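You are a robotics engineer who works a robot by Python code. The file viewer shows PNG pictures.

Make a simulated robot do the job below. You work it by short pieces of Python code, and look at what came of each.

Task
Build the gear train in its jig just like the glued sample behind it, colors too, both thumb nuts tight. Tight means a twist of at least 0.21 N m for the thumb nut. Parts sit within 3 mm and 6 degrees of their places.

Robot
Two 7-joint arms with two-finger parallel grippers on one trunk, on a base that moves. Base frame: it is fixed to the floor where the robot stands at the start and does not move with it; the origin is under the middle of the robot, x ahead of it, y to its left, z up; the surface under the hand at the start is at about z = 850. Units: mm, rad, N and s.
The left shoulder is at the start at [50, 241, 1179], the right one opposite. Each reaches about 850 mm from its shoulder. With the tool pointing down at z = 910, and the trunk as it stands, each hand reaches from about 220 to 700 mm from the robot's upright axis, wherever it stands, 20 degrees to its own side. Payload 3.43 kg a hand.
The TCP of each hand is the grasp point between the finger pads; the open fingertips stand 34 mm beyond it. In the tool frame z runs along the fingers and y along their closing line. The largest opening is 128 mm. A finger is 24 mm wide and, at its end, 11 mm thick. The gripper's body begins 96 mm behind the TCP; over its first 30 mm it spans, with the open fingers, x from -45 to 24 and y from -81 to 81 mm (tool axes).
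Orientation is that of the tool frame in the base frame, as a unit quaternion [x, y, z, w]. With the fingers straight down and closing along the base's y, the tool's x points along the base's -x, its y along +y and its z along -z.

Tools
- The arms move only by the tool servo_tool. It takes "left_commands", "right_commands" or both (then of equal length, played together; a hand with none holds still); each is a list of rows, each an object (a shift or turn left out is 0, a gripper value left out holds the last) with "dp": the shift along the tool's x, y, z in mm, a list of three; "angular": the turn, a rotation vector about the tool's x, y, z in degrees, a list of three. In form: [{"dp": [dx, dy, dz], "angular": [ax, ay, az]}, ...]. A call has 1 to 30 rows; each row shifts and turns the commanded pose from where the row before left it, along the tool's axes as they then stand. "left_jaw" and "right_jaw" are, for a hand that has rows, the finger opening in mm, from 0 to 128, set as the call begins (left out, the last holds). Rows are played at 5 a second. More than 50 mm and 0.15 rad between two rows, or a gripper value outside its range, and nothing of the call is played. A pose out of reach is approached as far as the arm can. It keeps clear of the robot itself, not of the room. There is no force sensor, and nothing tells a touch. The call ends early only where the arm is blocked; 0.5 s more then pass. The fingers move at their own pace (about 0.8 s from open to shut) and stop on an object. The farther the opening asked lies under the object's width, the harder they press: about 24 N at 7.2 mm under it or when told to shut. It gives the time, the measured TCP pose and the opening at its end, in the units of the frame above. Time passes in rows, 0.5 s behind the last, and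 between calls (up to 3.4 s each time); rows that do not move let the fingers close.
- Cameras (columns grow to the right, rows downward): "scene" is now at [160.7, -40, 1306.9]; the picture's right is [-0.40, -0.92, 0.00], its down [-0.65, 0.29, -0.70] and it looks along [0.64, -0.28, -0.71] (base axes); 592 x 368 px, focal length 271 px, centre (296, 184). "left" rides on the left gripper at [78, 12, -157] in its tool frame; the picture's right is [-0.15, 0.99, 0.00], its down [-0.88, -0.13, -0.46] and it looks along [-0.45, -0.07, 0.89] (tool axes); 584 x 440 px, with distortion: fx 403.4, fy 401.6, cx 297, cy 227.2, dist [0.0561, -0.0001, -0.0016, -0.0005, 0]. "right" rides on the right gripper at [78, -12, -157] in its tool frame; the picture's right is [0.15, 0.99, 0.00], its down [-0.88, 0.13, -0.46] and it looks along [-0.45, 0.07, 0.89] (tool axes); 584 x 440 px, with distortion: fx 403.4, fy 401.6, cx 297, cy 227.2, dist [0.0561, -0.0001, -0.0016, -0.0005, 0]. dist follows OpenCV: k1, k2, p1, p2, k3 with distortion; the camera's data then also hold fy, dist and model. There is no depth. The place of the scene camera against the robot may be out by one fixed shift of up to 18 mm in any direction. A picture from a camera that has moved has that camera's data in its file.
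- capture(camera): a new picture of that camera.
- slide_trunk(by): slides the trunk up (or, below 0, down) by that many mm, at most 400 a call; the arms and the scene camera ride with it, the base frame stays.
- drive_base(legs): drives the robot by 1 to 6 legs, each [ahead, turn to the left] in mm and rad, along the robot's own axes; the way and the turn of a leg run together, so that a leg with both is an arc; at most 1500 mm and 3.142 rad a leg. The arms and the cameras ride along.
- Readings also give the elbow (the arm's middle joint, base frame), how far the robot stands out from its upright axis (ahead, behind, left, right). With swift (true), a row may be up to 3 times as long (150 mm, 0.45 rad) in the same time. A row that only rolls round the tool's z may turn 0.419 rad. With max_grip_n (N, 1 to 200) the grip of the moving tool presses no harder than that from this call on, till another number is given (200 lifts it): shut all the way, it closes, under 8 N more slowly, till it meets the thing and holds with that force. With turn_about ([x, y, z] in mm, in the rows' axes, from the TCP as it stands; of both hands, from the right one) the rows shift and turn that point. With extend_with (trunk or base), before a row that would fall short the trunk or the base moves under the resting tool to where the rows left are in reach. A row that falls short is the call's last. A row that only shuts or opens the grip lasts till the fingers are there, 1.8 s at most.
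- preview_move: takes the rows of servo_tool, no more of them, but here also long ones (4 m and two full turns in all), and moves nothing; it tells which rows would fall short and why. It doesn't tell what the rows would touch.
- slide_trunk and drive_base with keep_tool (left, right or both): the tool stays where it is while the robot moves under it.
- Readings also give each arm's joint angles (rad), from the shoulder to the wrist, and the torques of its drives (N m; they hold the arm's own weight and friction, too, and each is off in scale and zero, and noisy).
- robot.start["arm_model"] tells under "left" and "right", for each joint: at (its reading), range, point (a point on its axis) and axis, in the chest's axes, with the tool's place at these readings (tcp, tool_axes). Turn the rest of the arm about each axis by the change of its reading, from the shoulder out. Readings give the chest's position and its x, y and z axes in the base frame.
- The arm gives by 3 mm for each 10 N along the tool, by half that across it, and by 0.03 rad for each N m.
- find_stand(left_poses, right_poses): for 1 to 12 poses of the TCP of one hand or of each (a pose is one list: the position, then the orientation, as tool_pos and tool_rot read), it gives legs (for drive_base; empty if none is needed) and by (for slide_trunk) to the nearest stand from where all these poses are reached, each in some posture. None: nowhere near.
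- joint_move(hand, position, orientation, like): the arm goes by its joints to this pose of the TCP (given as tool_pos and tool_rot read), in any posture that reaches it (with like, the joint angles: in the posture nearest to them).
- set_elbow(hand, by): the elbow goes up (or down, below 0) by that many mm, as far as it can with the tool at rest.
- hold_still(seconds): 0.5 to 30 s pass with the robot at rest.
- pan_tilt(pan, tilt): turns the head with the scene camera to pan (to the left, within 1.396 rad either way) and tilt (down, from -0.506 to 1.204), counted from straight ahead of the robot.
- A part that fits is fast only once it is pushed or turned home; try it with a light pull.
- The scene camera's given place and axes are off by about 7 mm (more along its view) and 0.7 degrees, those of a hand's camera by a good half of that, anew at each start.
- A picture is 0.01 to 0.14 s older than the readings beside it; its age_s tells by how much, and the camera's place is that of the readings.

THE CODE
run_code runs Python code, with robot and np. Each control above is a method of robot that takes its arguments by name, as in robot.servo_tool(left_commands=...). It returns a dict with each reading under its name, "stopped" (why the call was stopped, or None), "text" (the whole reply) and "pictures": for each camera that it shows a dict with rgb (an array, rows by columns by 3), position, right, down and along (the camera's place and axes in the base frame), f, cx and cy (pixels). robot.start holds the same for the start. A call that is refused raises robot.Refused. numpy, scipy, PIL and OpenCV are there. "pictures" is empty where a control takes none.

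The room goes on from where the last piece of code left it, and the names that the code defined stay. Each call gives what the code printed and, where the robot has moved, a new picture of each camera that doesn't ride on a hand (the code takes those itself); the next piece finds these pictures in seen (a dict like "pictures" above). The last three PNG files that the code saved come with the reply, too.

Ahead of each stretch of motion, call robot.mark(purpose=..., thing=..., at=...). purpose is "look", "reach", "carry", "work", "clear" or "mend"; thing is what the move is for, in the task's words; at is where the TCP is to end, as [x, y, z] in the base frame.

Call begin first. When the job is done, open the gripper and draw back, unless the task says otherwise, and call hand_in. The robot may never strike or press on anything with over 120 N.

Request:
begin()

```text
The code runs in /workdir/runs/start0.
t: 0.0
left_tool_pos: [354.0, 119.0, 1176.6]
left_tool_rot: [0.0, 1.0, 0.0, -0.001]
left_width: 128.0
left_joint angles: [2.066, 0.576, -1.374, 1.836, 2.121, -1.883, 1.391]
left_joint torques: [8.95, 0.67, 6.36, -1.8, -0.02, -0.06, 0.01]
left_elbow: [287.3, 393.5, 1311.5]
right_tool_pos: [331.7, -168.9, 1169.9]
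right_tool_rot: [0.001, 1.0, 0.0, 0.0]
right_width: 128.2
right_joint angles: [1.916, 0.719, -1.171, 1.976, -1.038, 2.011, -1.709]
right_joint torques: [9.7, -1.14, 4.87, -2.51, -0.07, 0.01, -0.01]
right_elbow: [277.0, -431.6, 1269.0]
trunk travel left (down, up): [-350.0, 51.0]
robot x, y, heading: [-1.5, 0.9, 0.002]
stands out: [398.0, 280.0, 456.0, 499.0]
chest position: [0.4, 0.7, 1178.8]
chest axes: [[1.0, 0.0, 0.0], [0.0, 1.0, 0.0], [0.0, 0.0, 1.0]]
head pan, tilt: [-0.415, 0.796]
at 0 s; pictures: scene
```

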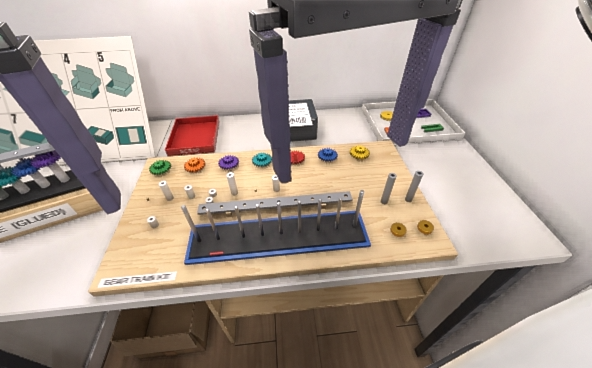

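```python
from PIL import Image
import cv2, json
print(robot.start.keys())
def save(p,name,scale=2,crop=None):
    im=p['rgb'] if isinstance(p,dict) else p
    if crop is not None:
        x0,y0,x1,y1=crop; im=im[y0:y1,x0:x1]
    im=cv2.resize(np.ascontiguousarray(im),None,fx=scale,fy=scale,interpolation=cv2.INTER_CUBIC)
    Image.fromarray(im).save(name)
P={}
for c in ['scene','left','right']:
    r=robot.capture(camera=c)
    p=r['pictures'][c]; P[c]=p
    print({k:v for k,v in p.items() if k!='rgb'})
    save(p,c+'.png',2.5 if c=='scene' else 2)
print(r['text'])
print(robot.start['arm_model'])
```

```text
dict_keys(['stopped', 'text', 't', 'left_tool_pos', 'left_tool_rot', 'left_width', 'left_joint angles', 'left_joint torques', 'left_elbow', 'right_tool_pos', 'right_tool_rot', 'right_width', 'right_joint angles', 'right_joint torques', 'right_elbow', 'trunk travel left (down, up)', 'robot x, y, heading', 'stands out', 'chest position', 'chest axes', 'head pan, tilt', 'pictures', 'arm_model'])
{'position': array([ 160.7,  -40. , 1306.9]), 'right': array([-0.4033, -0.9151,  0.    ]), 'down': array([-0.6538,  0.2881, -0.6996]), 'along': array([ 0.6402, -0.2821, -0.7145]), 'f': 271.3, 'cx': 296.0, 'cy': 184.0, 'age_s': 0.028}
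{'position': array([ 275.4,  129.5, 1334.6]), 'right': array([ 1.458e-01,  9.893e-01, -7.000e-04]), 'down': array([ 0.8811, -0.1295,  0.455 ]), 'along': array([ 0.45  , -0.067 , -0.8906]), 'f': 403.4, 'cx': 297.0, 'cy': 227.2, 'fy': 401.6, 'dist': array([ 0.0561, -0.0001, -0.0016, -0.0005,  0.    ]), 'model': 'radial', 'age_s': 0.049}
{'position': array([ 254.5, -180.4, 1328.4]), 'right': array([-1.468e-01,  9.891e-01,  1.000e-04]), 'down': array([0.8811, 0.1307, 0.4546]), 'along': array([ 0.4497,  0.0668, -0.8907]), 'f': 403.4, 'cx': 297.0, 'cy': 227.2, 'fy': 401.6, 'dist': array([ 0.0561, -0.0001, -0.0016, -0.0005,  0.    ]), 'model': 'radial', 'age_s': 0.022}
taken
{'left': {'at': [2.06717, 0.57683, -1.37305, 1.83661, 2.12092, -1.88338, 1.39138], 'range': [[-1.15192, 2.96706], [-0.40143, 2.56563], [-2.56563, 2.56563], [0.03491, 2.51327], [-2.86234, 2.86234], [-2.00713, 2.00713], [-3.00197, 3.00197]], 'point': [[50.0, 176.8, 0.0], [50.0, 241.2, 0.0], [118.5, 291.9, 37.1], [286.0, 393.8, 132.3], [318.5, 310.1, 171.8], [353.2, 119.1, 234.5], [353.2, 119.1, 179.5]], 'axis': [[0.0, -1.0, 0.0], [-0.4762, 0.0, 0.8793], [-0.7371, -0.5454, -0.3992], [0.5612, -0.1647, -0.8112], [-0.1698, 0.9362, -0.3076], [-0.9839, -0.1785, 0.0001], [0.0001, 0.0, 1.0]], 'slides': [False, False, False, False, False, False, False], 'tcp': [353.2, 119.1, -1.5], 'tool_axes': [[-1.0, -0.0001, 0.0001], [-0.0001, 1.0, 0.0], [-0.0001, 0.0, -1.0]]}, 'right': {'at': [1.91707, 0.7196, -1.17112, 1.97571, -1.03777, 2.00992, -1.70903], 'range': [[-1.15192, 2.96706], [-0.40143, 2.56563], [-2.56563, 2.56563], [0.03491, 2.51327], [-2.86234, 2.86234], [-2.00713, 2.00713], [-3.00197, 3.00197]], 'point': [[50.0, -176.7, 0.0], [50.0, -241.1, 0.0], [115.8, -302.4, 23.7], [278.1, -431.6, 90.6], [306.5, -352.2, 140.6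], [332.0, -169.3, 227.4], [332.0, -169.3, 172.4]], 'axis': [[0.0, -1.0, 0.0], [0.3395, 0.0, -0.9406], [0.7074, -0.6591, 0.2553], [-0.5539, -0.2927, 0.7794], [0.1248, 0.8964, 0.4253], [-0.9904, 0.1379, -0.0001], [0.0001, 0.0001, -1.0]], 'slides': [False, False, False, False, False, False, False], 'tcp': [332.0, -169.3, -8.6], 'tool_axes': [[-1.0, 0.0, -0.0001], [0.0, 1.0, 0.0001], [0.0001, 0.0001, -1.0]]}}
at 0 s; pictures: scene.png, left.png, right.png
```

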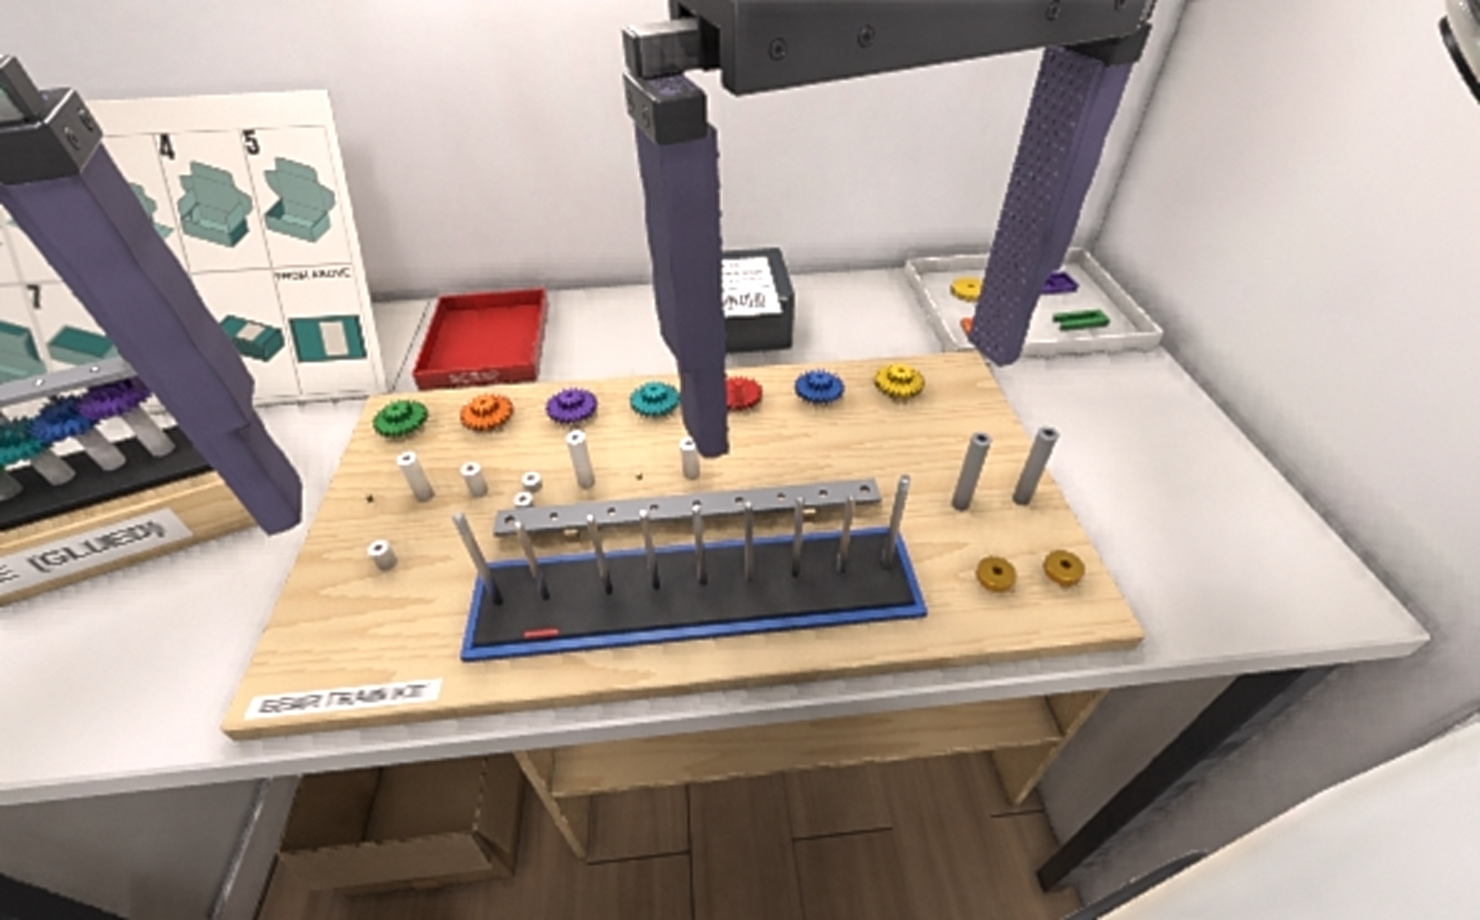

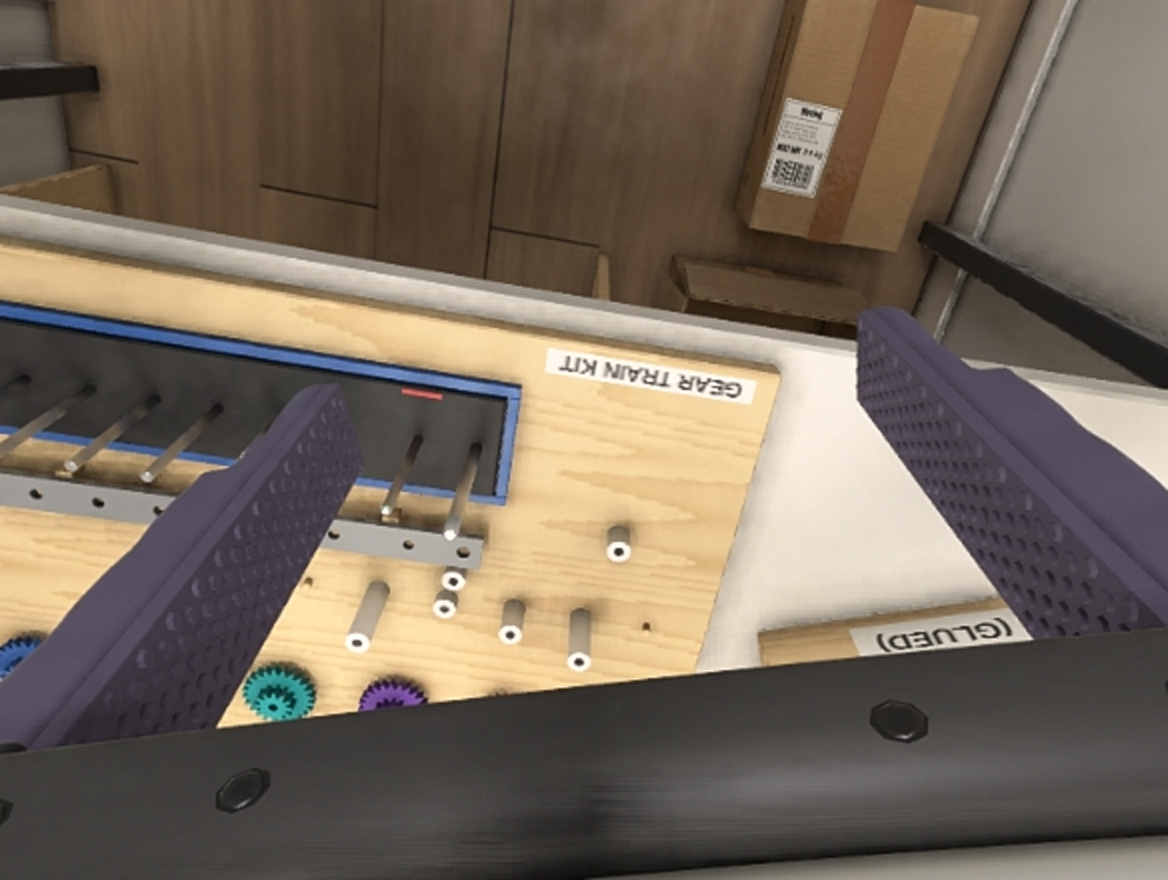

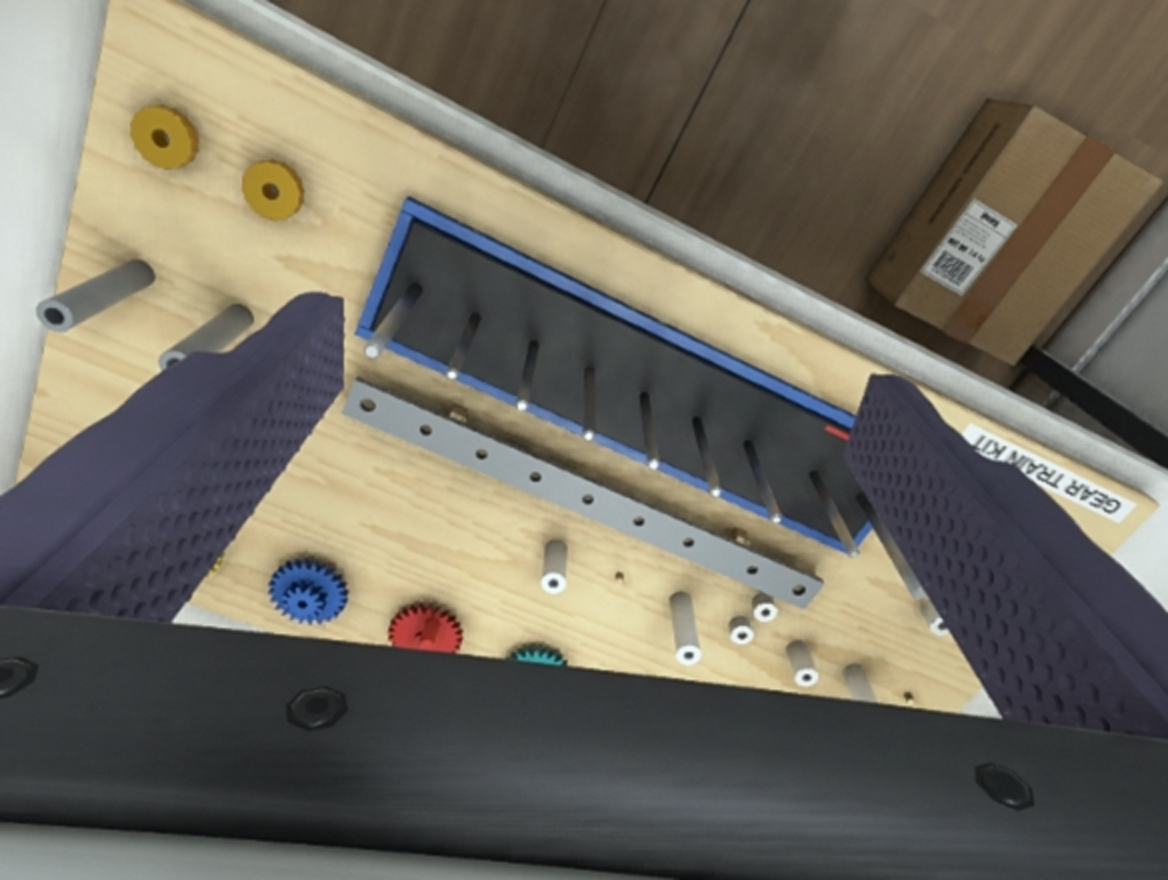

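```python
P0=dict(P)
robot.mark(purpose="look",thing="glued sample",at=[354.0,119.0,1176.6])
r=robot.pan_tilt(pan=0.42,tilt=0.72)
print(r['text'])
p=robot.capture(camera='scene')['pictures']['scene']; P['s1']=p
print({k:v for k,v in p.items() if k!='rgb'})
save(p,'scene.png',2.5)
```

```text
t: 1.6
left_tool_pos: [353.9, 119.0, 1176.6]
left_tool_rot: [0.0, 1.0, 0.0, -0.001]
left_width: 128.0
left_joint angles: [2.066, 0.576, -1.374, 1.836, 2.121, -1.883, 1.391]
left_joint torques: [8.77, 0.7, 6.55, -1.91, -0.02, -0.04, -0.01]
left_elbow: [287.3, 393.5, 1311.5]
right_tool_pos: [331.7, -168.9, 1169.9]
right_tool_rot: [0.001, 1.0, 0.0, 0.0]
right_width: 128.2
right_joint angles: [1.916, 0.719, -1.171, 1.976, -1.038, 2.011, -1.709]
right_joint torques: [9.96, -1.09, 5.04, -2.66, -0.04, 0.06, 0.0]
right_elbow: [277.0, -431.6, 1269.0]
trunk travel left (down, up): [-350.0, 51.0]
robot x, y, heading: [-1.5, 0.9, 0.002]
stands out: [398.0, 280.0, 456.0, 499.0]
chest position: [0.4, 0.7, 1178.7]
chest axes: [[1.0, 0.0, 0.0], [0.0, 1.0, 0.0], [0.0, 0.0, 1.0]]
head pan, tilt: [0.419, 0.721]
{'position': array([ 164.8,   42.2, 1314.5]), 'right': array([ 0.4072, -0.9134,  0.    ]), 'down': array([-0.6027, -0.2687, -0.7514]), 'along': array([ 0.6863,  0.3059, -0.6598]), 'f': 271.3, 'cx': 296.0, 'cy': 184.0, 'age_s': 0.029}
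at 2 s; pictures: scene, scene.png
```

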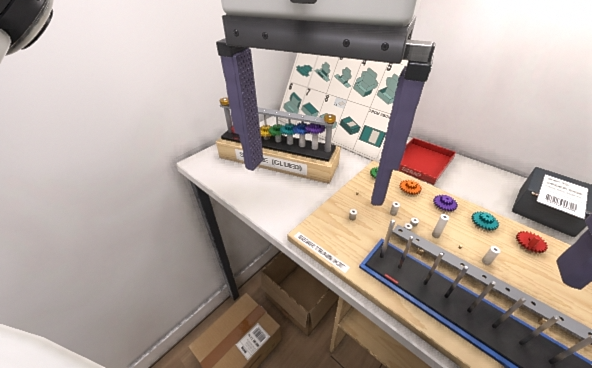

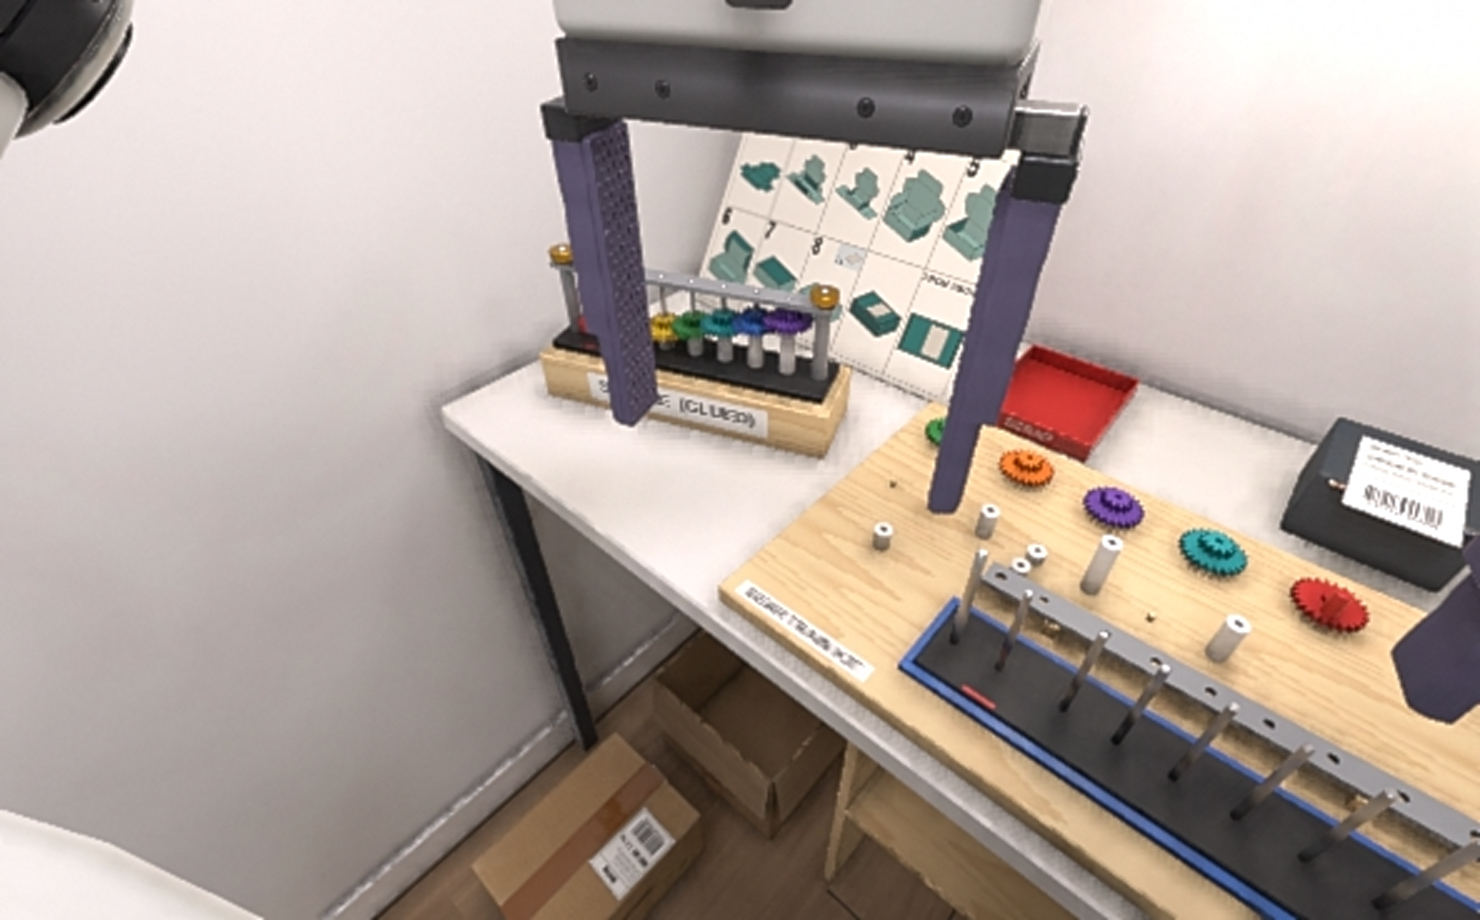

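```python
from scipy.spatial.transform import Rotation as Rot
from scipy.optimize import least_squares
np.set_printoptions(precision=2,suppress=True,linewidth=160)
def camR(p): 
    R=np.array([p['right'],p['down'],p['along']],float)
    U,S,V=np.linalg.svd(R); return U@V
def Kd(p):
    return np.array([[p['f'],0,p['cx']],[0,p.get('fy',p['f']),p['cy']],[0,0,1.]]), np.array(p.get('dist',np.zeros(5)),float)
def proj(p,X):
    X=np.atleast_2d(np.array(X,float)); K,d=Kd(p)
    Xc=(X-p['position'])@camR(p).T
    uv,_=cv2.projectPoints(Xc,np.zeros(3),np.zeros(3),K,d)
    return uv[:,0,:]
def ray(p,uv):
    K,d=Kd(p)
    n=cv2.undistortPoints(np.array(uv,float).reshape(-1,1,2),K,d)[:,0,:]
    v=np.c_[n,np.ones(len(n))]@camR(p)
    v/=np.linalg.norm(v,axis=1)[:,None]
    return v[0] if len(v)==1 else v
def onz(p,uv,z):
    v=ray(p,uv); return p['position']+v*(z-p['position'][2])/v[2]
def tri(obs):
    A=np.zeros((3,3));b=np.zeros(3)
    for p,uv in obs:
        v=ray(p,uv);M=np.eye(3)-np.outer(v,v);A+=M;b+=M@p['position']
    X=np.linalg.solve(A,b)
    return X,[np.round(proj(p,X)[0]-np.array(uv),1) for p,uv in obs]
def u2(x,y,s=2): return ((x+.5)/s-.5,(y+.5)/s-.5)
L,Rr,S0,S1=P['left'],P['right'],P['scene'],P['s1']
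pts={
'sp_tall':[(L,u2(357,642)),(Rr,u2(688,655)),(S0,u2(576,437,2.5)),(S1,u2(1111,542,2.5))],
'sp_a':[(L,u2(453,580)),(Rr,u2(764,611)),(S0,u2(523,498,2.5)),(S1,u2(1020,566,2.5))],
'sp_b':[(L,u2(444,607)),(Rr,u2(741,635)),(S0,u2(532,479,2.5)),(S1,u2(1036,551,2.5))],
'sp_c':[(L,u2(510,634)),(Rr,u2(806,677)),(S0,u2(471,468,2.5)),(S1,u2(990,511,2.5))],
'sp_d':[(L,u2(578,661)),(S0,u2(407,458,2.5))],
'sp_e':[(L,u2(618,551)),(S0,u2(379,547,2.5)),(S1,u2(883,528,2.5))],
'sp_f':[(Rr,u2(553,583)),(S0,u2(689,443,2.5)),(S1,u2(1238,624,2.5))],
'barL':[(L,u2(463,552)),(Rr,u2(798,590)),(S0,u2(510,519,2.5)),(S1,u2(1001,576,2.5))],
'barR':[(Rr,u2(368,404)),(S0,u2(864,488,2.5))],
'studLtop':[(L,u2(451,533)),(S0,u2(459,516,2.5)),(S1,u2(982,553,2.5))],
'studRtop':[(Rr,u2(371,352)),(S0,u2(905,480,2.5))],
'pin1top':[(L,u2(387,511)),(Rr,u2(853,552)),(S0,u2(520,523,2.5)),(S1,u2(1028,594,2.5))],
'nut1':[(Rr,u2(270,191)),(S0,u2(997,571,2.5))],
'nut2':[(Rr,u2(160,138)),(S0,u2(1065,565,2.5))],
'pil2':[(Rr,u2(53,316)),(S0,u2(1048,432,2.5))],
'teal':[(L,u2(273,708)),(S0,u2(655,390,2.5)),(S1,u2(1216,540,2.5))],
'blue':[(Rr,u2(302,604)),(S0,u2(820,377,2.5))],
'dot':[(L,u2(308,581)),(Rr,u2(619,576)),(S0,u2(639,476,2.5)),(S1,u2(1150,617,2.5))],
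'dot2':[(L,u2(646,626)),(Rr,u2(908,696)),(S0,u2(370,498,2.5)),(S1,u2(893,484,2.5))],
'boardcorner':[(L,u2(780,368)),(Rr,u2(1160,503)),(S0,u2(224,733,2.5)),(S1,u2(720,588,2.5))],
}
for k,o in pts.items(): print(k,*tri(o))
save(S1,'a.png',8,(200,80,360,200))
save(S0,'b.png',6,(130,130,380,280))
save(S0,'c.png',8,(0,120,130,250))
```

```text
sp_tall [591.74 -73.5  925.37] [array([-1.9, -1.3]), array([-2.8, -0.6]), array([-3.7, -2.4]), array([-0.7,  2.4])]
sp_a [583.61 -18.09 881.06] [array([-3. , -1.1]), array([-3.3, -0.1]), array([-3.8, -1.7]), array([-1.4,  1.6])]
sp_b [605.78 -29.07 880.19] [array([-2.6, -1.1]), array([-3.3, -0.9]), array([-4.1, -2.4]), array([-1.1,  2. ])]
sp_c [620.07  15.73 898.61] [array([-3.3, -1.8]), array([-4.1, -1.2]), array([-4.5, -2.3]), array([-1.5,  1.1])]
sp_d [669.25  59.79 878.82] [array([ 0.5, -1.2]), array([ 0.2, -0.8])]
sp_e [595.53  96.85 860.62] [array([-1.3,  1.9]), array([-1.3, -1.8]), array([-1.3,  2.7])]
sp_f [ 557.94 -162.61  912.97] [array([-0.7, -0.1]), array([-2.1, -2.2]), array([0.6, 3.5])]
barL [556.03  -4.03 891.17] [array([-3.6, -0.9]), array([-3.6, -0. ]), array([-4.3, -1.8]), array([-1.7,  2.1])]
barR [ 460.44 -282.85  894.47] [array([0.2, 0.4]), array([0.2, 0.1])]
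studLtop [501.19  16.25 963.97] [array([-0.8,  2.1]), array([-1.8, -1.8]), array([-0.5,  3.5])]
studRtop [ 394.61 -262.08  978.23] [array([0.4, 0.6]), array([0.4, 0.2])]
pin1top [474.6  -14.13 970.08] [array([-4.1, -1.2]), array([-4.4,  1. ]), array([-5.6, -1.2]), array([-0.9,  2.7])]
nut1 [ 350.83 -333.98  889.93] [array([1.5, 2.2]), array([1.3, 0.5])]
nut2 [ 334.84 -385.94  888.45] [array([2.5, 3.1]), array([1.8, 0.6])]
pil2 [ 415.17 -417.48  944.14] [array([2.6, 2.9]), array([1.7, 0.5])]
teal [ 682.6  -172.36  876.17] [array([ 1. , -0.8]), array([-1.4, -2.9]), array([0.5, 3.4])]
blue [ 621.75 -328.34  879.63] [array([-0.7, -1.5]), array([-0.7, -0.6])]
dot [ 575.93 -118.31  873.48] [array([-2.1, -0.4]), array([-1.9,  0.8]), array([-2.8, -1.9]), array([-1.2,  3.1])]
dot2 [648.17 105.05 872.33] [array([-4.5, -1.6]), array([-4.7, -1.5]), array([-5.3, -2.3]), array([-2.1,  0.8])]
boardcorner [464.52 203.   876.94] [array([-9.3,  1.2]), array([-7.2, -0.8]), array([-9.3, -1.1]), array([-4.1,  1.5])]
at 2 s; pictures: a.png, b.png, c.png
```

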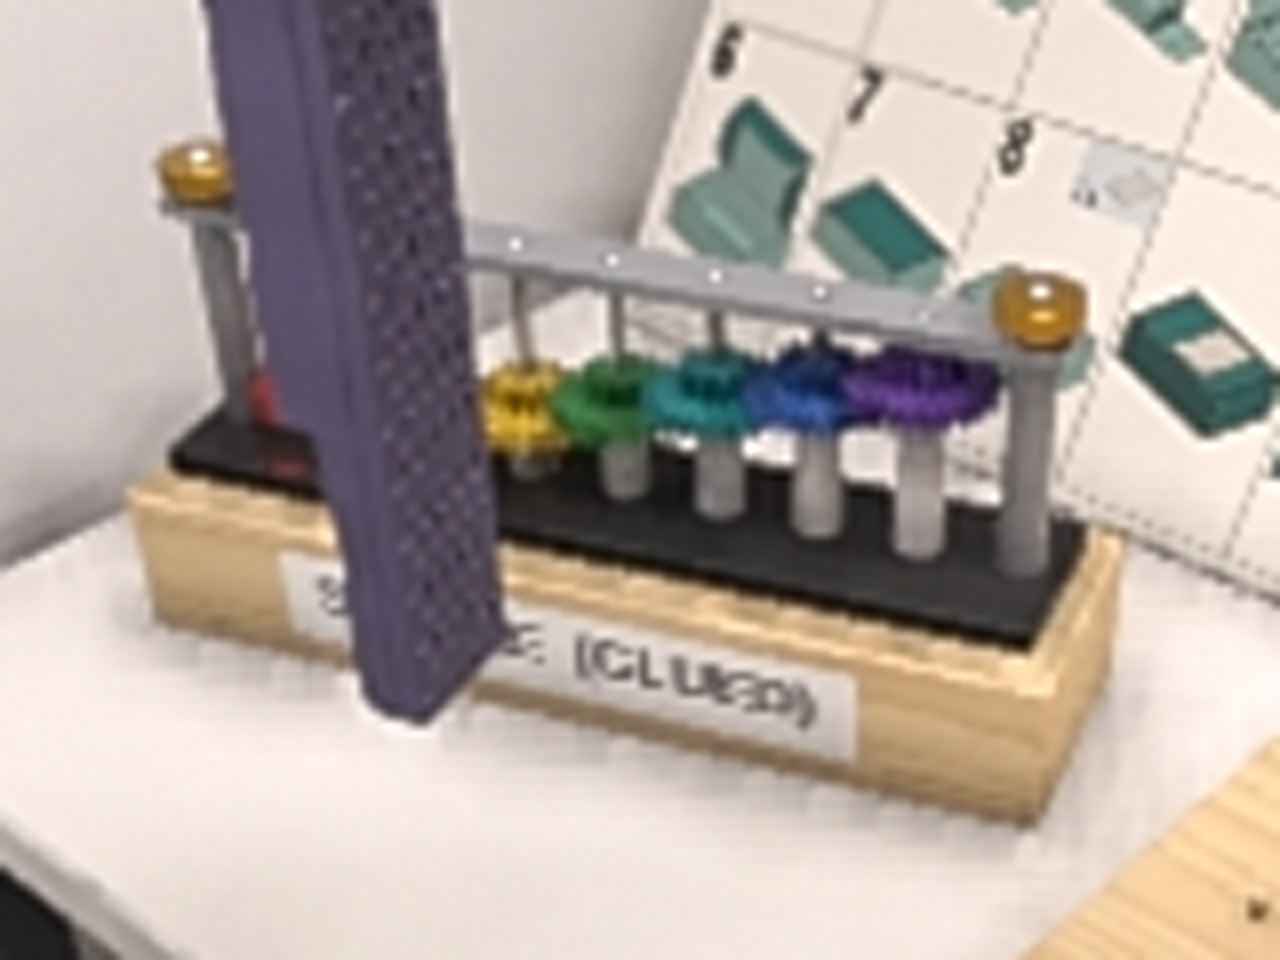

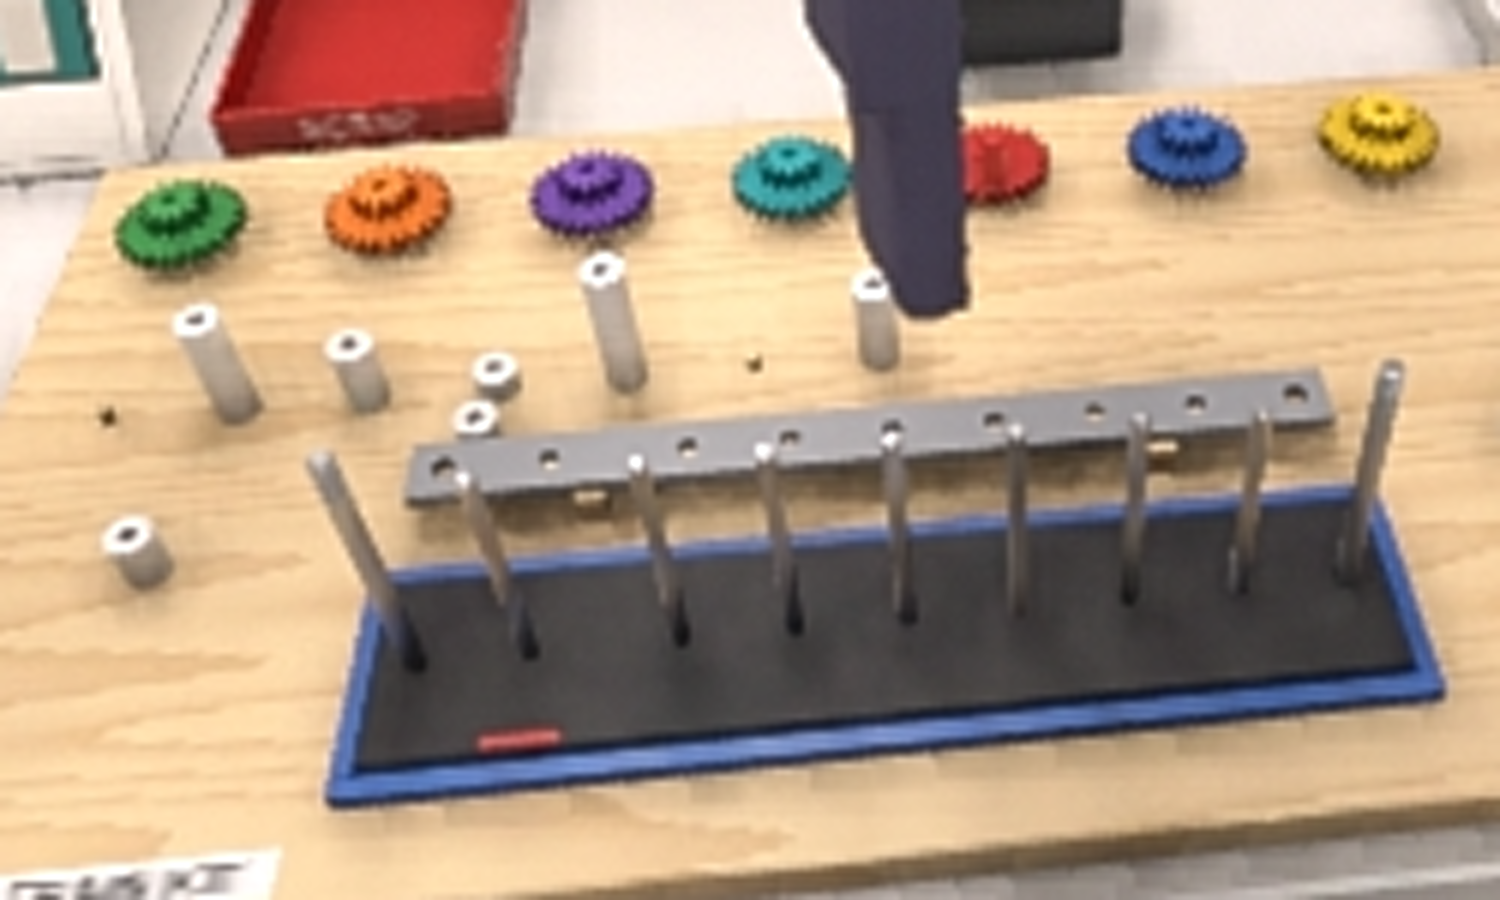

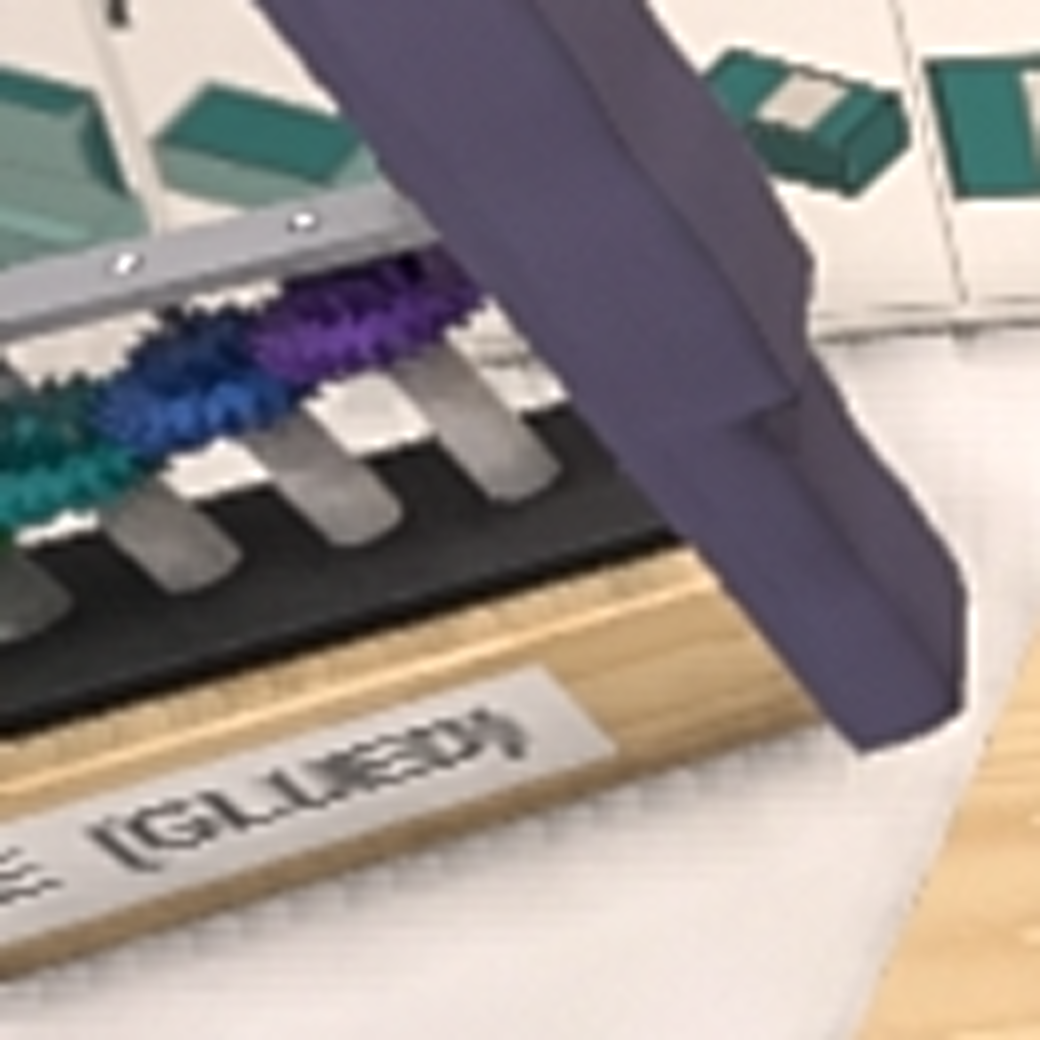

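```python
th=np.radians(-21); n_=np.array([np.cos(th),np.sin(th),0]); t_=np.array([-np.sin(th),np.cos(th),0])
def nt(X): return np.array([X@n_,X@t_,X[2]])
for k,(p,uv,z) in {
'shelf_footL':(S0,u2(583,858,2.5),0),'shelf_footR':(S0,u2(1018,803,2.5),0),'legR':(S0,u2(1047,890,2.5),0),
'shelf_footL_L':(L,u2(600,255),0),'legL':(S1,u2(588,745,2.5),0),'legL_L':(L,u2(925,235),0),'legR_L':(L,u2(97,80),0),
'box1a':(L,u2(738,210),0),'box1b':(L,u2(775,0),0),'box1c':(Rr,u2(870,280),0),'box1d':(Rr,u2(987,100),0),'box1e':(Rr,u2(1030,108),120),
'box2':(S0,u2(505,880,2.5),0),'box2b':(S1,u2(772,832,2.5),0),
'tableL':(S1,u2(443,410,2.5),850),'tableR':(S0,u2(1428,635,2.5),850),'tableRb':(S0,u2(1100,250,2.5),850),
'green':(S0,u2(400,410,2.5),885),'orange':(S0,u2(486,404,2.5),885),'purple':(S0,u2(571,397,2.5),885),'yellow':(S0,u2(899,371,2.5),885),
'sampleFR':(S1,u2(825,456,2.5),850),'sampleFL':(S1,u2(550,392,2.5),850),
}.items(): print(k,onz(p,uv,z),nt(onz(p,uv,z)))
for k,o in pts.items(): print(k,nt(tri(o)[0]))
print(tri([(S0,u2(583,858,2.5)),(S1,u2(830,880,2.5))]))
```

```text
shelf_footL [568.78  75.62   0.  ] [503.91 274.43   0.  ]
shelf_footR [ 338.75 -665.32    0.  ] [ 554.69 -499.73    0.  ]
legR [ 210.77 -619.28    0.  ] [ 418.7  -502.61    0.  ]
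shelf_footL_L [584.99  92.06   0.  ] [513.14 295.59   0.  ]
legL [626.04 580.3    0.  ] [376.5  766.11   0.  ]
legL_L [632.65 613.9    0.  ] [370.63 799.84   0.  ]
legR_L [ 233.76 -600.04    0.  ] [ 433.27 -476.41    0.  ]
box1a [547.08 320.14   0.  ] [396.02 494.93   0.  ]
box1b [268.31 388.34   0.  ] [111.32 458.7    0.  ]
box1c [536.88 321.28   0.  ] [386.08 492.34   0.  ]
box1d [254.84 407.24   0.  ] [ 91.97 471.52   0.  ]
box1e [257.01 414.39 120.  ] [ 91.44 478.98 120.  ]
box2 [589.39 203.89   0.  ] [477.17 401.57   0.  ]
box2b [625.22 185.51   0.  ] [517.21 397.25   0.  ]
tableL [590.07 601.63 850.  ] [335.27 773.13 850.  ]
tableR [ 193.21 -620.07  850.  ] [ 402.59 -509.65  850.  ]
tableRb [ 739.53 -827.08  850.  ] [ 986.81 -507.12  850.  ]
green [728.88  59.42 885.  ] [659.17 316.68 885.  ]
orange [705.07 -15.9  885.  ] [663.94 237.83 885.  ]
purple [682.65 -92.15 885.  ] [670.34 158.61 885.  ]
yellow [ 589.87 -402.09  885.  ] [ 694.79 -164.    885.  ]
sampleFR [690.69 180.12 850.  ] [580.27 415.68 850.  ]
sampleFL [668.45 511.75 850.  ] [440.65 717.31 850.  ]
sp_tall [578.77 143.44 925.37]
sp_a [551.33 192.26 881.06]
sp_b [575.96 189.95 880.19]
sp_c [573.25 236.89 898.61]
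sp_d [603.38 295.66 878.82]
sp_e [521.27 303.84 860.62]
sp_f [579.15  48.14 912.97]
barL [520.55 195.5  891.17]
barR [531.22 -99.06 894.47]
studLtop [462.08 194.78 963.97]
studRtop [ 462.33 -103.26  978.23]
pin1top [448.14 156.89 970.08]
nut1 [ 447.21 -186.08  889.93]
nut2 [ 450.91 -240.31  888.45]
pil2 [ 537.21 -240.97  944.14]
teal [699.03  83.71 876.17]
blue [698.11 -83.71 879.63]
dot [580.07  95.94 873.48]
dot2 [567.47 330.36 872.33]
boardcorner [360.91 355.99 876.94]
(array([514.3 ,  59.38, 210.37]), [array([-1.4, -2.9]), array([-0.4,  3.5])])
at 2 s; pictures: none, as the robot has not moved
```

```python
AM=robot.start['arm_model']
def fk(h,q):
    m=AM[h]; R=np.eye(3); t=np.zeros(3); pts_=[];axs=[]
    for i in range(7):
        a=np.array(m['axis'][i]);a=a/np.linalg.norm(a); p=np.array(m['point'][i])
        pts_.append(R@p+t);axs.append(R@a)
        Ri=Rot.from_rotvec(a*(q[i]-m['at'][i])).as_matrix()
        t=R@(p-Ri@p)+t; R=R@Ri
    return R@np.array(m['tcp'])+t, R@np.array(m['tool_axes']).T, pts_,axs
def ik(h,pos,Rt,q0):
    rg=np.array(AM[h]['range']); q0=np.clip(q0,rg[:,0]+.011,rg[:,1]-.011)
    def f(q):
        p,R,_,_=fk(h,q); return np.r_[p-pos,300*Rot.from_matrix(R@Rt.T).as_rotvec(),1.0*(q-q0)]
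    s=least_squares(f,q0,bounds=(rg[:,0]+.01,rg[:,1]-.01)); return s.x,np.linalg.norm(s.fun[:6])
def Rdown(yaw):  # yaw 0: tool x=-X
    return Rot.from_euler('z',yaw).as_matrix()@np.diag([-1,1,-1.])
for ch in (1179,1130):
  print('chest',ch)
  for h,lst in {'left':[(570,285),(580,200),(600,50),(490,160),(375,170),(375,0),(375,-130)],'right':[(600,-200),(600,-40),(600,50),(350,-260),(375,-130),(375,170),(440,20)]}.items():
    for x,y in lst:
        for z in (905,1010):
            q,e=ik(h,np.array([x,y,z-ch]),Rdown(-np.pi/2),np.array(AM[h]['at'])+np.array([0,0,0,0,0,0,-1.57 if h=='left' else 1.57]))
            print(h,x,y,z,q,round(e,1))
```

```text
chest 1179
left 570 285 905 [ 1.59  0.68 -1.73  1.22  1.64 -1.44 -1.03] 0.0
left 570 285 1010 [ 1.75  0.67 -1.67  1.2   1.7  -1.64 -1.04] 0.0
left 580 200 905 [ 1.59  0.48 -1.73  1.16  1.64 -1.44 -0.91] 0.0
left 580 200 1010 [ 1.75  0.48 -1.66  1.14  1.72 -1.63 -0.92] 0.0
left 600 50 905 [ 1.57  0.02 -1.74  0.74  1.7  -1.45 -0.86] 0.0
left 600 50 1010 [ 1.73  0.01 -1.68  0.71  1.76 -1.62 -0.88] 0.0
left 490 160 905 [ 1.6   0.61 -1.73  1.62  1.59 -1.43 -0.56] 0.0
left 490 160 1010 [ 1.76  0.61 -1.62  1.61  1.73 -1.62 -0.57] 0.0
left 375 170 905 [ 1.6   0.81 -1.73  2.11  1.51 -1.44 -0.26] 0.0
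left 375 170 1010 [ 1.78  0.81 -1.57  2.1   1.77 -1.63 -0.28] 0.0
left 375 0 905 [ 1.6   0.24 -1.73  1.82  1.57 -1.42  0.  ] 0.0
left 375 0 1010 [ 1.8   0.25 -1.59  1.8   1.79 -1.55 -0.03] 0.0
left 375 -130 905 [ 1.62 -0.18 -1.75  1.39  1.66 -1.4  -0.01] 0.0
left 375 -130 1010 [ 1.82 -0.17 -1.62  1.37  1.83 -1.53 -0.04] 0.0
right 600 -200 905 [ 1.51  0.42 -1.59  1.01 -1.59  1.5  -0.98] 0.0
right 600 -200 1010 [ 1.68  0.41 -1.54  0.99 -1.53  1.69 -0.99] 0.0
right 600 -40 905 [ 1.52 -0.01 -1.63  0.7  -1.56  1.5  -0.86] 0.0
right 600 -40 1010 [ 1.69 -0.02 -1.57  0.67 -1.5   1.66 -0.88] 0.0
right 600 50 905 [ 1.5  -0.39 -1.59  0.19 -1.59  1.49 -0.99] 9.7
right 600 50 1010 [ 1.69 -0.39 -1.58  0.19 -1.5   1.65 -0.99] 11.6
right 350 -260 905 [ 1.43  1.15 -1.55  2.24 -1.69  1.52 -0.48] 0.0
right 350 -260 1010 [ 1.61  1.13 -1.36  2.22 -1.41  1.75 -0.47] 0.0
right 375 -130 905 [ 1.44  0.68 -1.55  2.07 -1.69  1.56 -0.18] 0.0
right 375 -130 1010 [ 1.62  0.67 -1.4   2.05 -1.44  1.73 -0.17] 0.0
right 375 170 905 [ 1.53 -0.31 -1.66  1.2  -1.58  1.49 -0.05] 0.0
right 375 170 1010 [ 1.74 -0.31 -1.53  1.19 -1.42  1.62 -0.07] 0.0
right 440 20 905 [ 1.5   0.15 -1.61  1.51 -1.63  1.52 -0.21] 0.0
right 440 20 1010 [ 1.68  0.15 -1.49  1.5  -1.47  1.67 -0.21] 0.0
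chest 1130
left 570 285 905 [ 1.67  0.68 -1.7   1.23  1.66 -1.53 -1.03] 0.0
left 570 285 1010 [ 1.83  0.64 -1.64  1.14  1.72 -1.73 -1.06] 0.0
left 580 200 905 [ 1.66  0.49 -1.7   1.16  1.68 -1.52 -0.9 ] 0.0
left 580 200 1010 [ 1.82  0.45 -1.64  1.08  1.75 -1.71 -0.94] 0.0
left 600 50 905 [ 1.65  0.03 -1.71  0.75  1.72 -1.53 -0.86] 0.0
left 600 50 1010 [ 1.81 -0.03 -1.66  0.61  1.79 -1.71 -0.93] 0.0
left 490 160 905 [ 1.68  0.61 -1.68  1.63  1.65 -1.52 -0.56] 0.0
left 490 160 1010 [ 1.83  0.59 -1.58  1.56  1.79 -1.71 -0.59] 0.0
left 375 170 905 [ 1.68  0.82 -1.66  2.12  1.63 -1.53 -0.27] 0.0
left 375 170 1010 [ 1.86  0.79 -1.51  2.04  1.88 -1.72 -0.29] 0.0
left 375 0 905 [ 1.69  0.25 -1.66  1.83  1.67 -1.48 -0.01] 0.0
left 375 0 1010 [ 1.88  0.25 -1.53  1.75  1.89 -1.62 -0.05] 0.0
left 375 -130 905 [ 1.72 -0.17 -1.69  1.39  1.74 -1.46 -0.02] 0.0
left 375 -130 1010 [ 1.91 -0.17 -1.56  1.32  1.9  -1.6  -0.07] 0.0
right 600 -200 905 [ 1.59  0.43 -1.56  1.02 -1.57  1.59 -0.98] 0.0
right 600 -200 1010 [ 1.75  0.38 -1.52  0.93 -1.51  1.77 -1.01] 0.0
right 600 -40 905 [ 1.6  -0.   -1.6   0.71 -1.53  1.58 -0.86] 0.0
right 600 -40 1010 [ 1.77 -0.06 -1.55  0.57 -1.47  1.74 -0.93] 0.0
right 600 50 905 [ 1.59 -0.39 -1.58  0.19 -1.55  1.57 -0.99] 8.9
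right 600 50 1010 [ 1.78 -0.39 -1.58  0.17 -1.45  1.71 -1.  ] 17.2
right 350 -260 905 [ 1.51  1.15 -1.46  2.24 -1.56  1.63 -0.48] 0.0
right 350 -260 1010 [ 1.69  1.1  -1.28  2.16 -1.3   1.86 -0.46] 0.0
right 375 -130 905 [ 1.53  0.68 -1.48  2.08 -1.57  1.64 -0.18] 0.0
right 375 -130 1010 [ 1.71  0.65 -1.34  2.   -1.33  1.81 -0.17] 0.0
right 375 170 905 [ 1.63 -0.31 -1.6   1.21 -1.5   1.55 -0.05] 0.0
right 375 170 1010 [ 1.83 -0.32 -1.47  1.13 -1.35  1.69 -0.09] 0.0
right 440 20 905 [ 1.58  0.16 -1.55  1.52 -1.56  1.59 -0.21] 0.0
right 440 20 1010 [ 1.76  0.13 -1.44  1.45 -1.4   1.74 -0.23] 0.0
at 2 s; pictures: none, as the robot has not moved
```

```python
th=np.radians(-18); n_=np.array([np.cos(th),np.sin(th),0]); t_=np.array([-np.sin(th),np.cos(th),0])
for k,(p,uv,z) in {
'wR1':(L,u2(52,10),0),'wR2':(L,u2(78,160),0),'wR3':(S0,u2(1043,815,2.5),0),'wR4':(S0,u2(1085,915,2.5),0),
'wL1':(L,u2(1030,0),0),'wL2':(L,u2(915,300),0),'wL3':(S1,u2(380,915,2.5),0),'wL4':(S1,u2(580,745,2.5),0),
'corner':(S0,u2(1100,248,2.5),850),'tableR':(S0,u2(1428,635,2.5),850),'tableL':(S1,u2(443,410,2.5),850),
}.items(): print(k,onz(p,uv,z),nt(onz(p,uv,z)))
for k,o in pts.items(): print(k,nt(tri(o)[0]))
save(L,'a.png',6,(0,0,120,140))
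save(S0,'b.png',5,(380,180,592,368))
```

```text
wR1 [ 143.6 -621.4   -0. ] [ 328.6  -546.61   -0.  ]
wR2 [ 334.05 -676.62    0.  ] [ 526.79 -540.28    0.  ]
wR3 [ 304.73 -692.8     0.  ] [ 503.9  -564.73    0.  ]
wR4 [ 158.09 -651.55    0.  ] [ 351.7  -570.81    0.  ]
wL1 [327.   739.48   0.  ] [ 82.49 804.34   0.  ]
wL2 [738.92 602.67   0.  ] [516.52 801.51   0.  ]
wL3 [239.51 733.62   0.  ] [  1.09 771.73   0.  ]
wL4 [619.56 594.83   0.  ] [405.43 757.17   0.  ]
corner [ 743.73 -831.14  850.  ] [ 964.16 -560.64  850.  ]
tableR [ 193.21 -620.07  850.  ] [ 375.37 -530.02  850.  ]
tableL [590.07 601.63 850.  ] [375.28 754.52 850.  ]
sp_tall [585.49 112.96 925.37]
sp_a [560.64 163.15 881.06]
sp_b [585.11 159.55 880.19]
sp_c [584.86 206.57 898.61]
sp_d [618.02 263.67 878.82]
sp_e [536.46 276.14 860.62]
sp_f [580.88  17.76 912.97]
barL [530.06 167.99 891.17]
barR [ 525.31 -126.73  894.47]
studLtop [471.64 170.33 963.97]
studRtop [ 456.29 -127.31  978.23]
pin1top [455.73 133.22 970.08]
nut1 [ 436.86 -209.23  889.93]
nut2 [ 437.71 -263.58  888.45]
pil2 [ 523.86 -268.75  944.14]
teal [702.45  47.01 876.17]
blue [ 692.78 -120.14  879.63]
dot [584.3   65.45 873.48]
dot2 [583.98 300.21 872.33]
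boardcorner [379.05 336.61 876.94]
at 2 s; pictures: a.png, b.png
```

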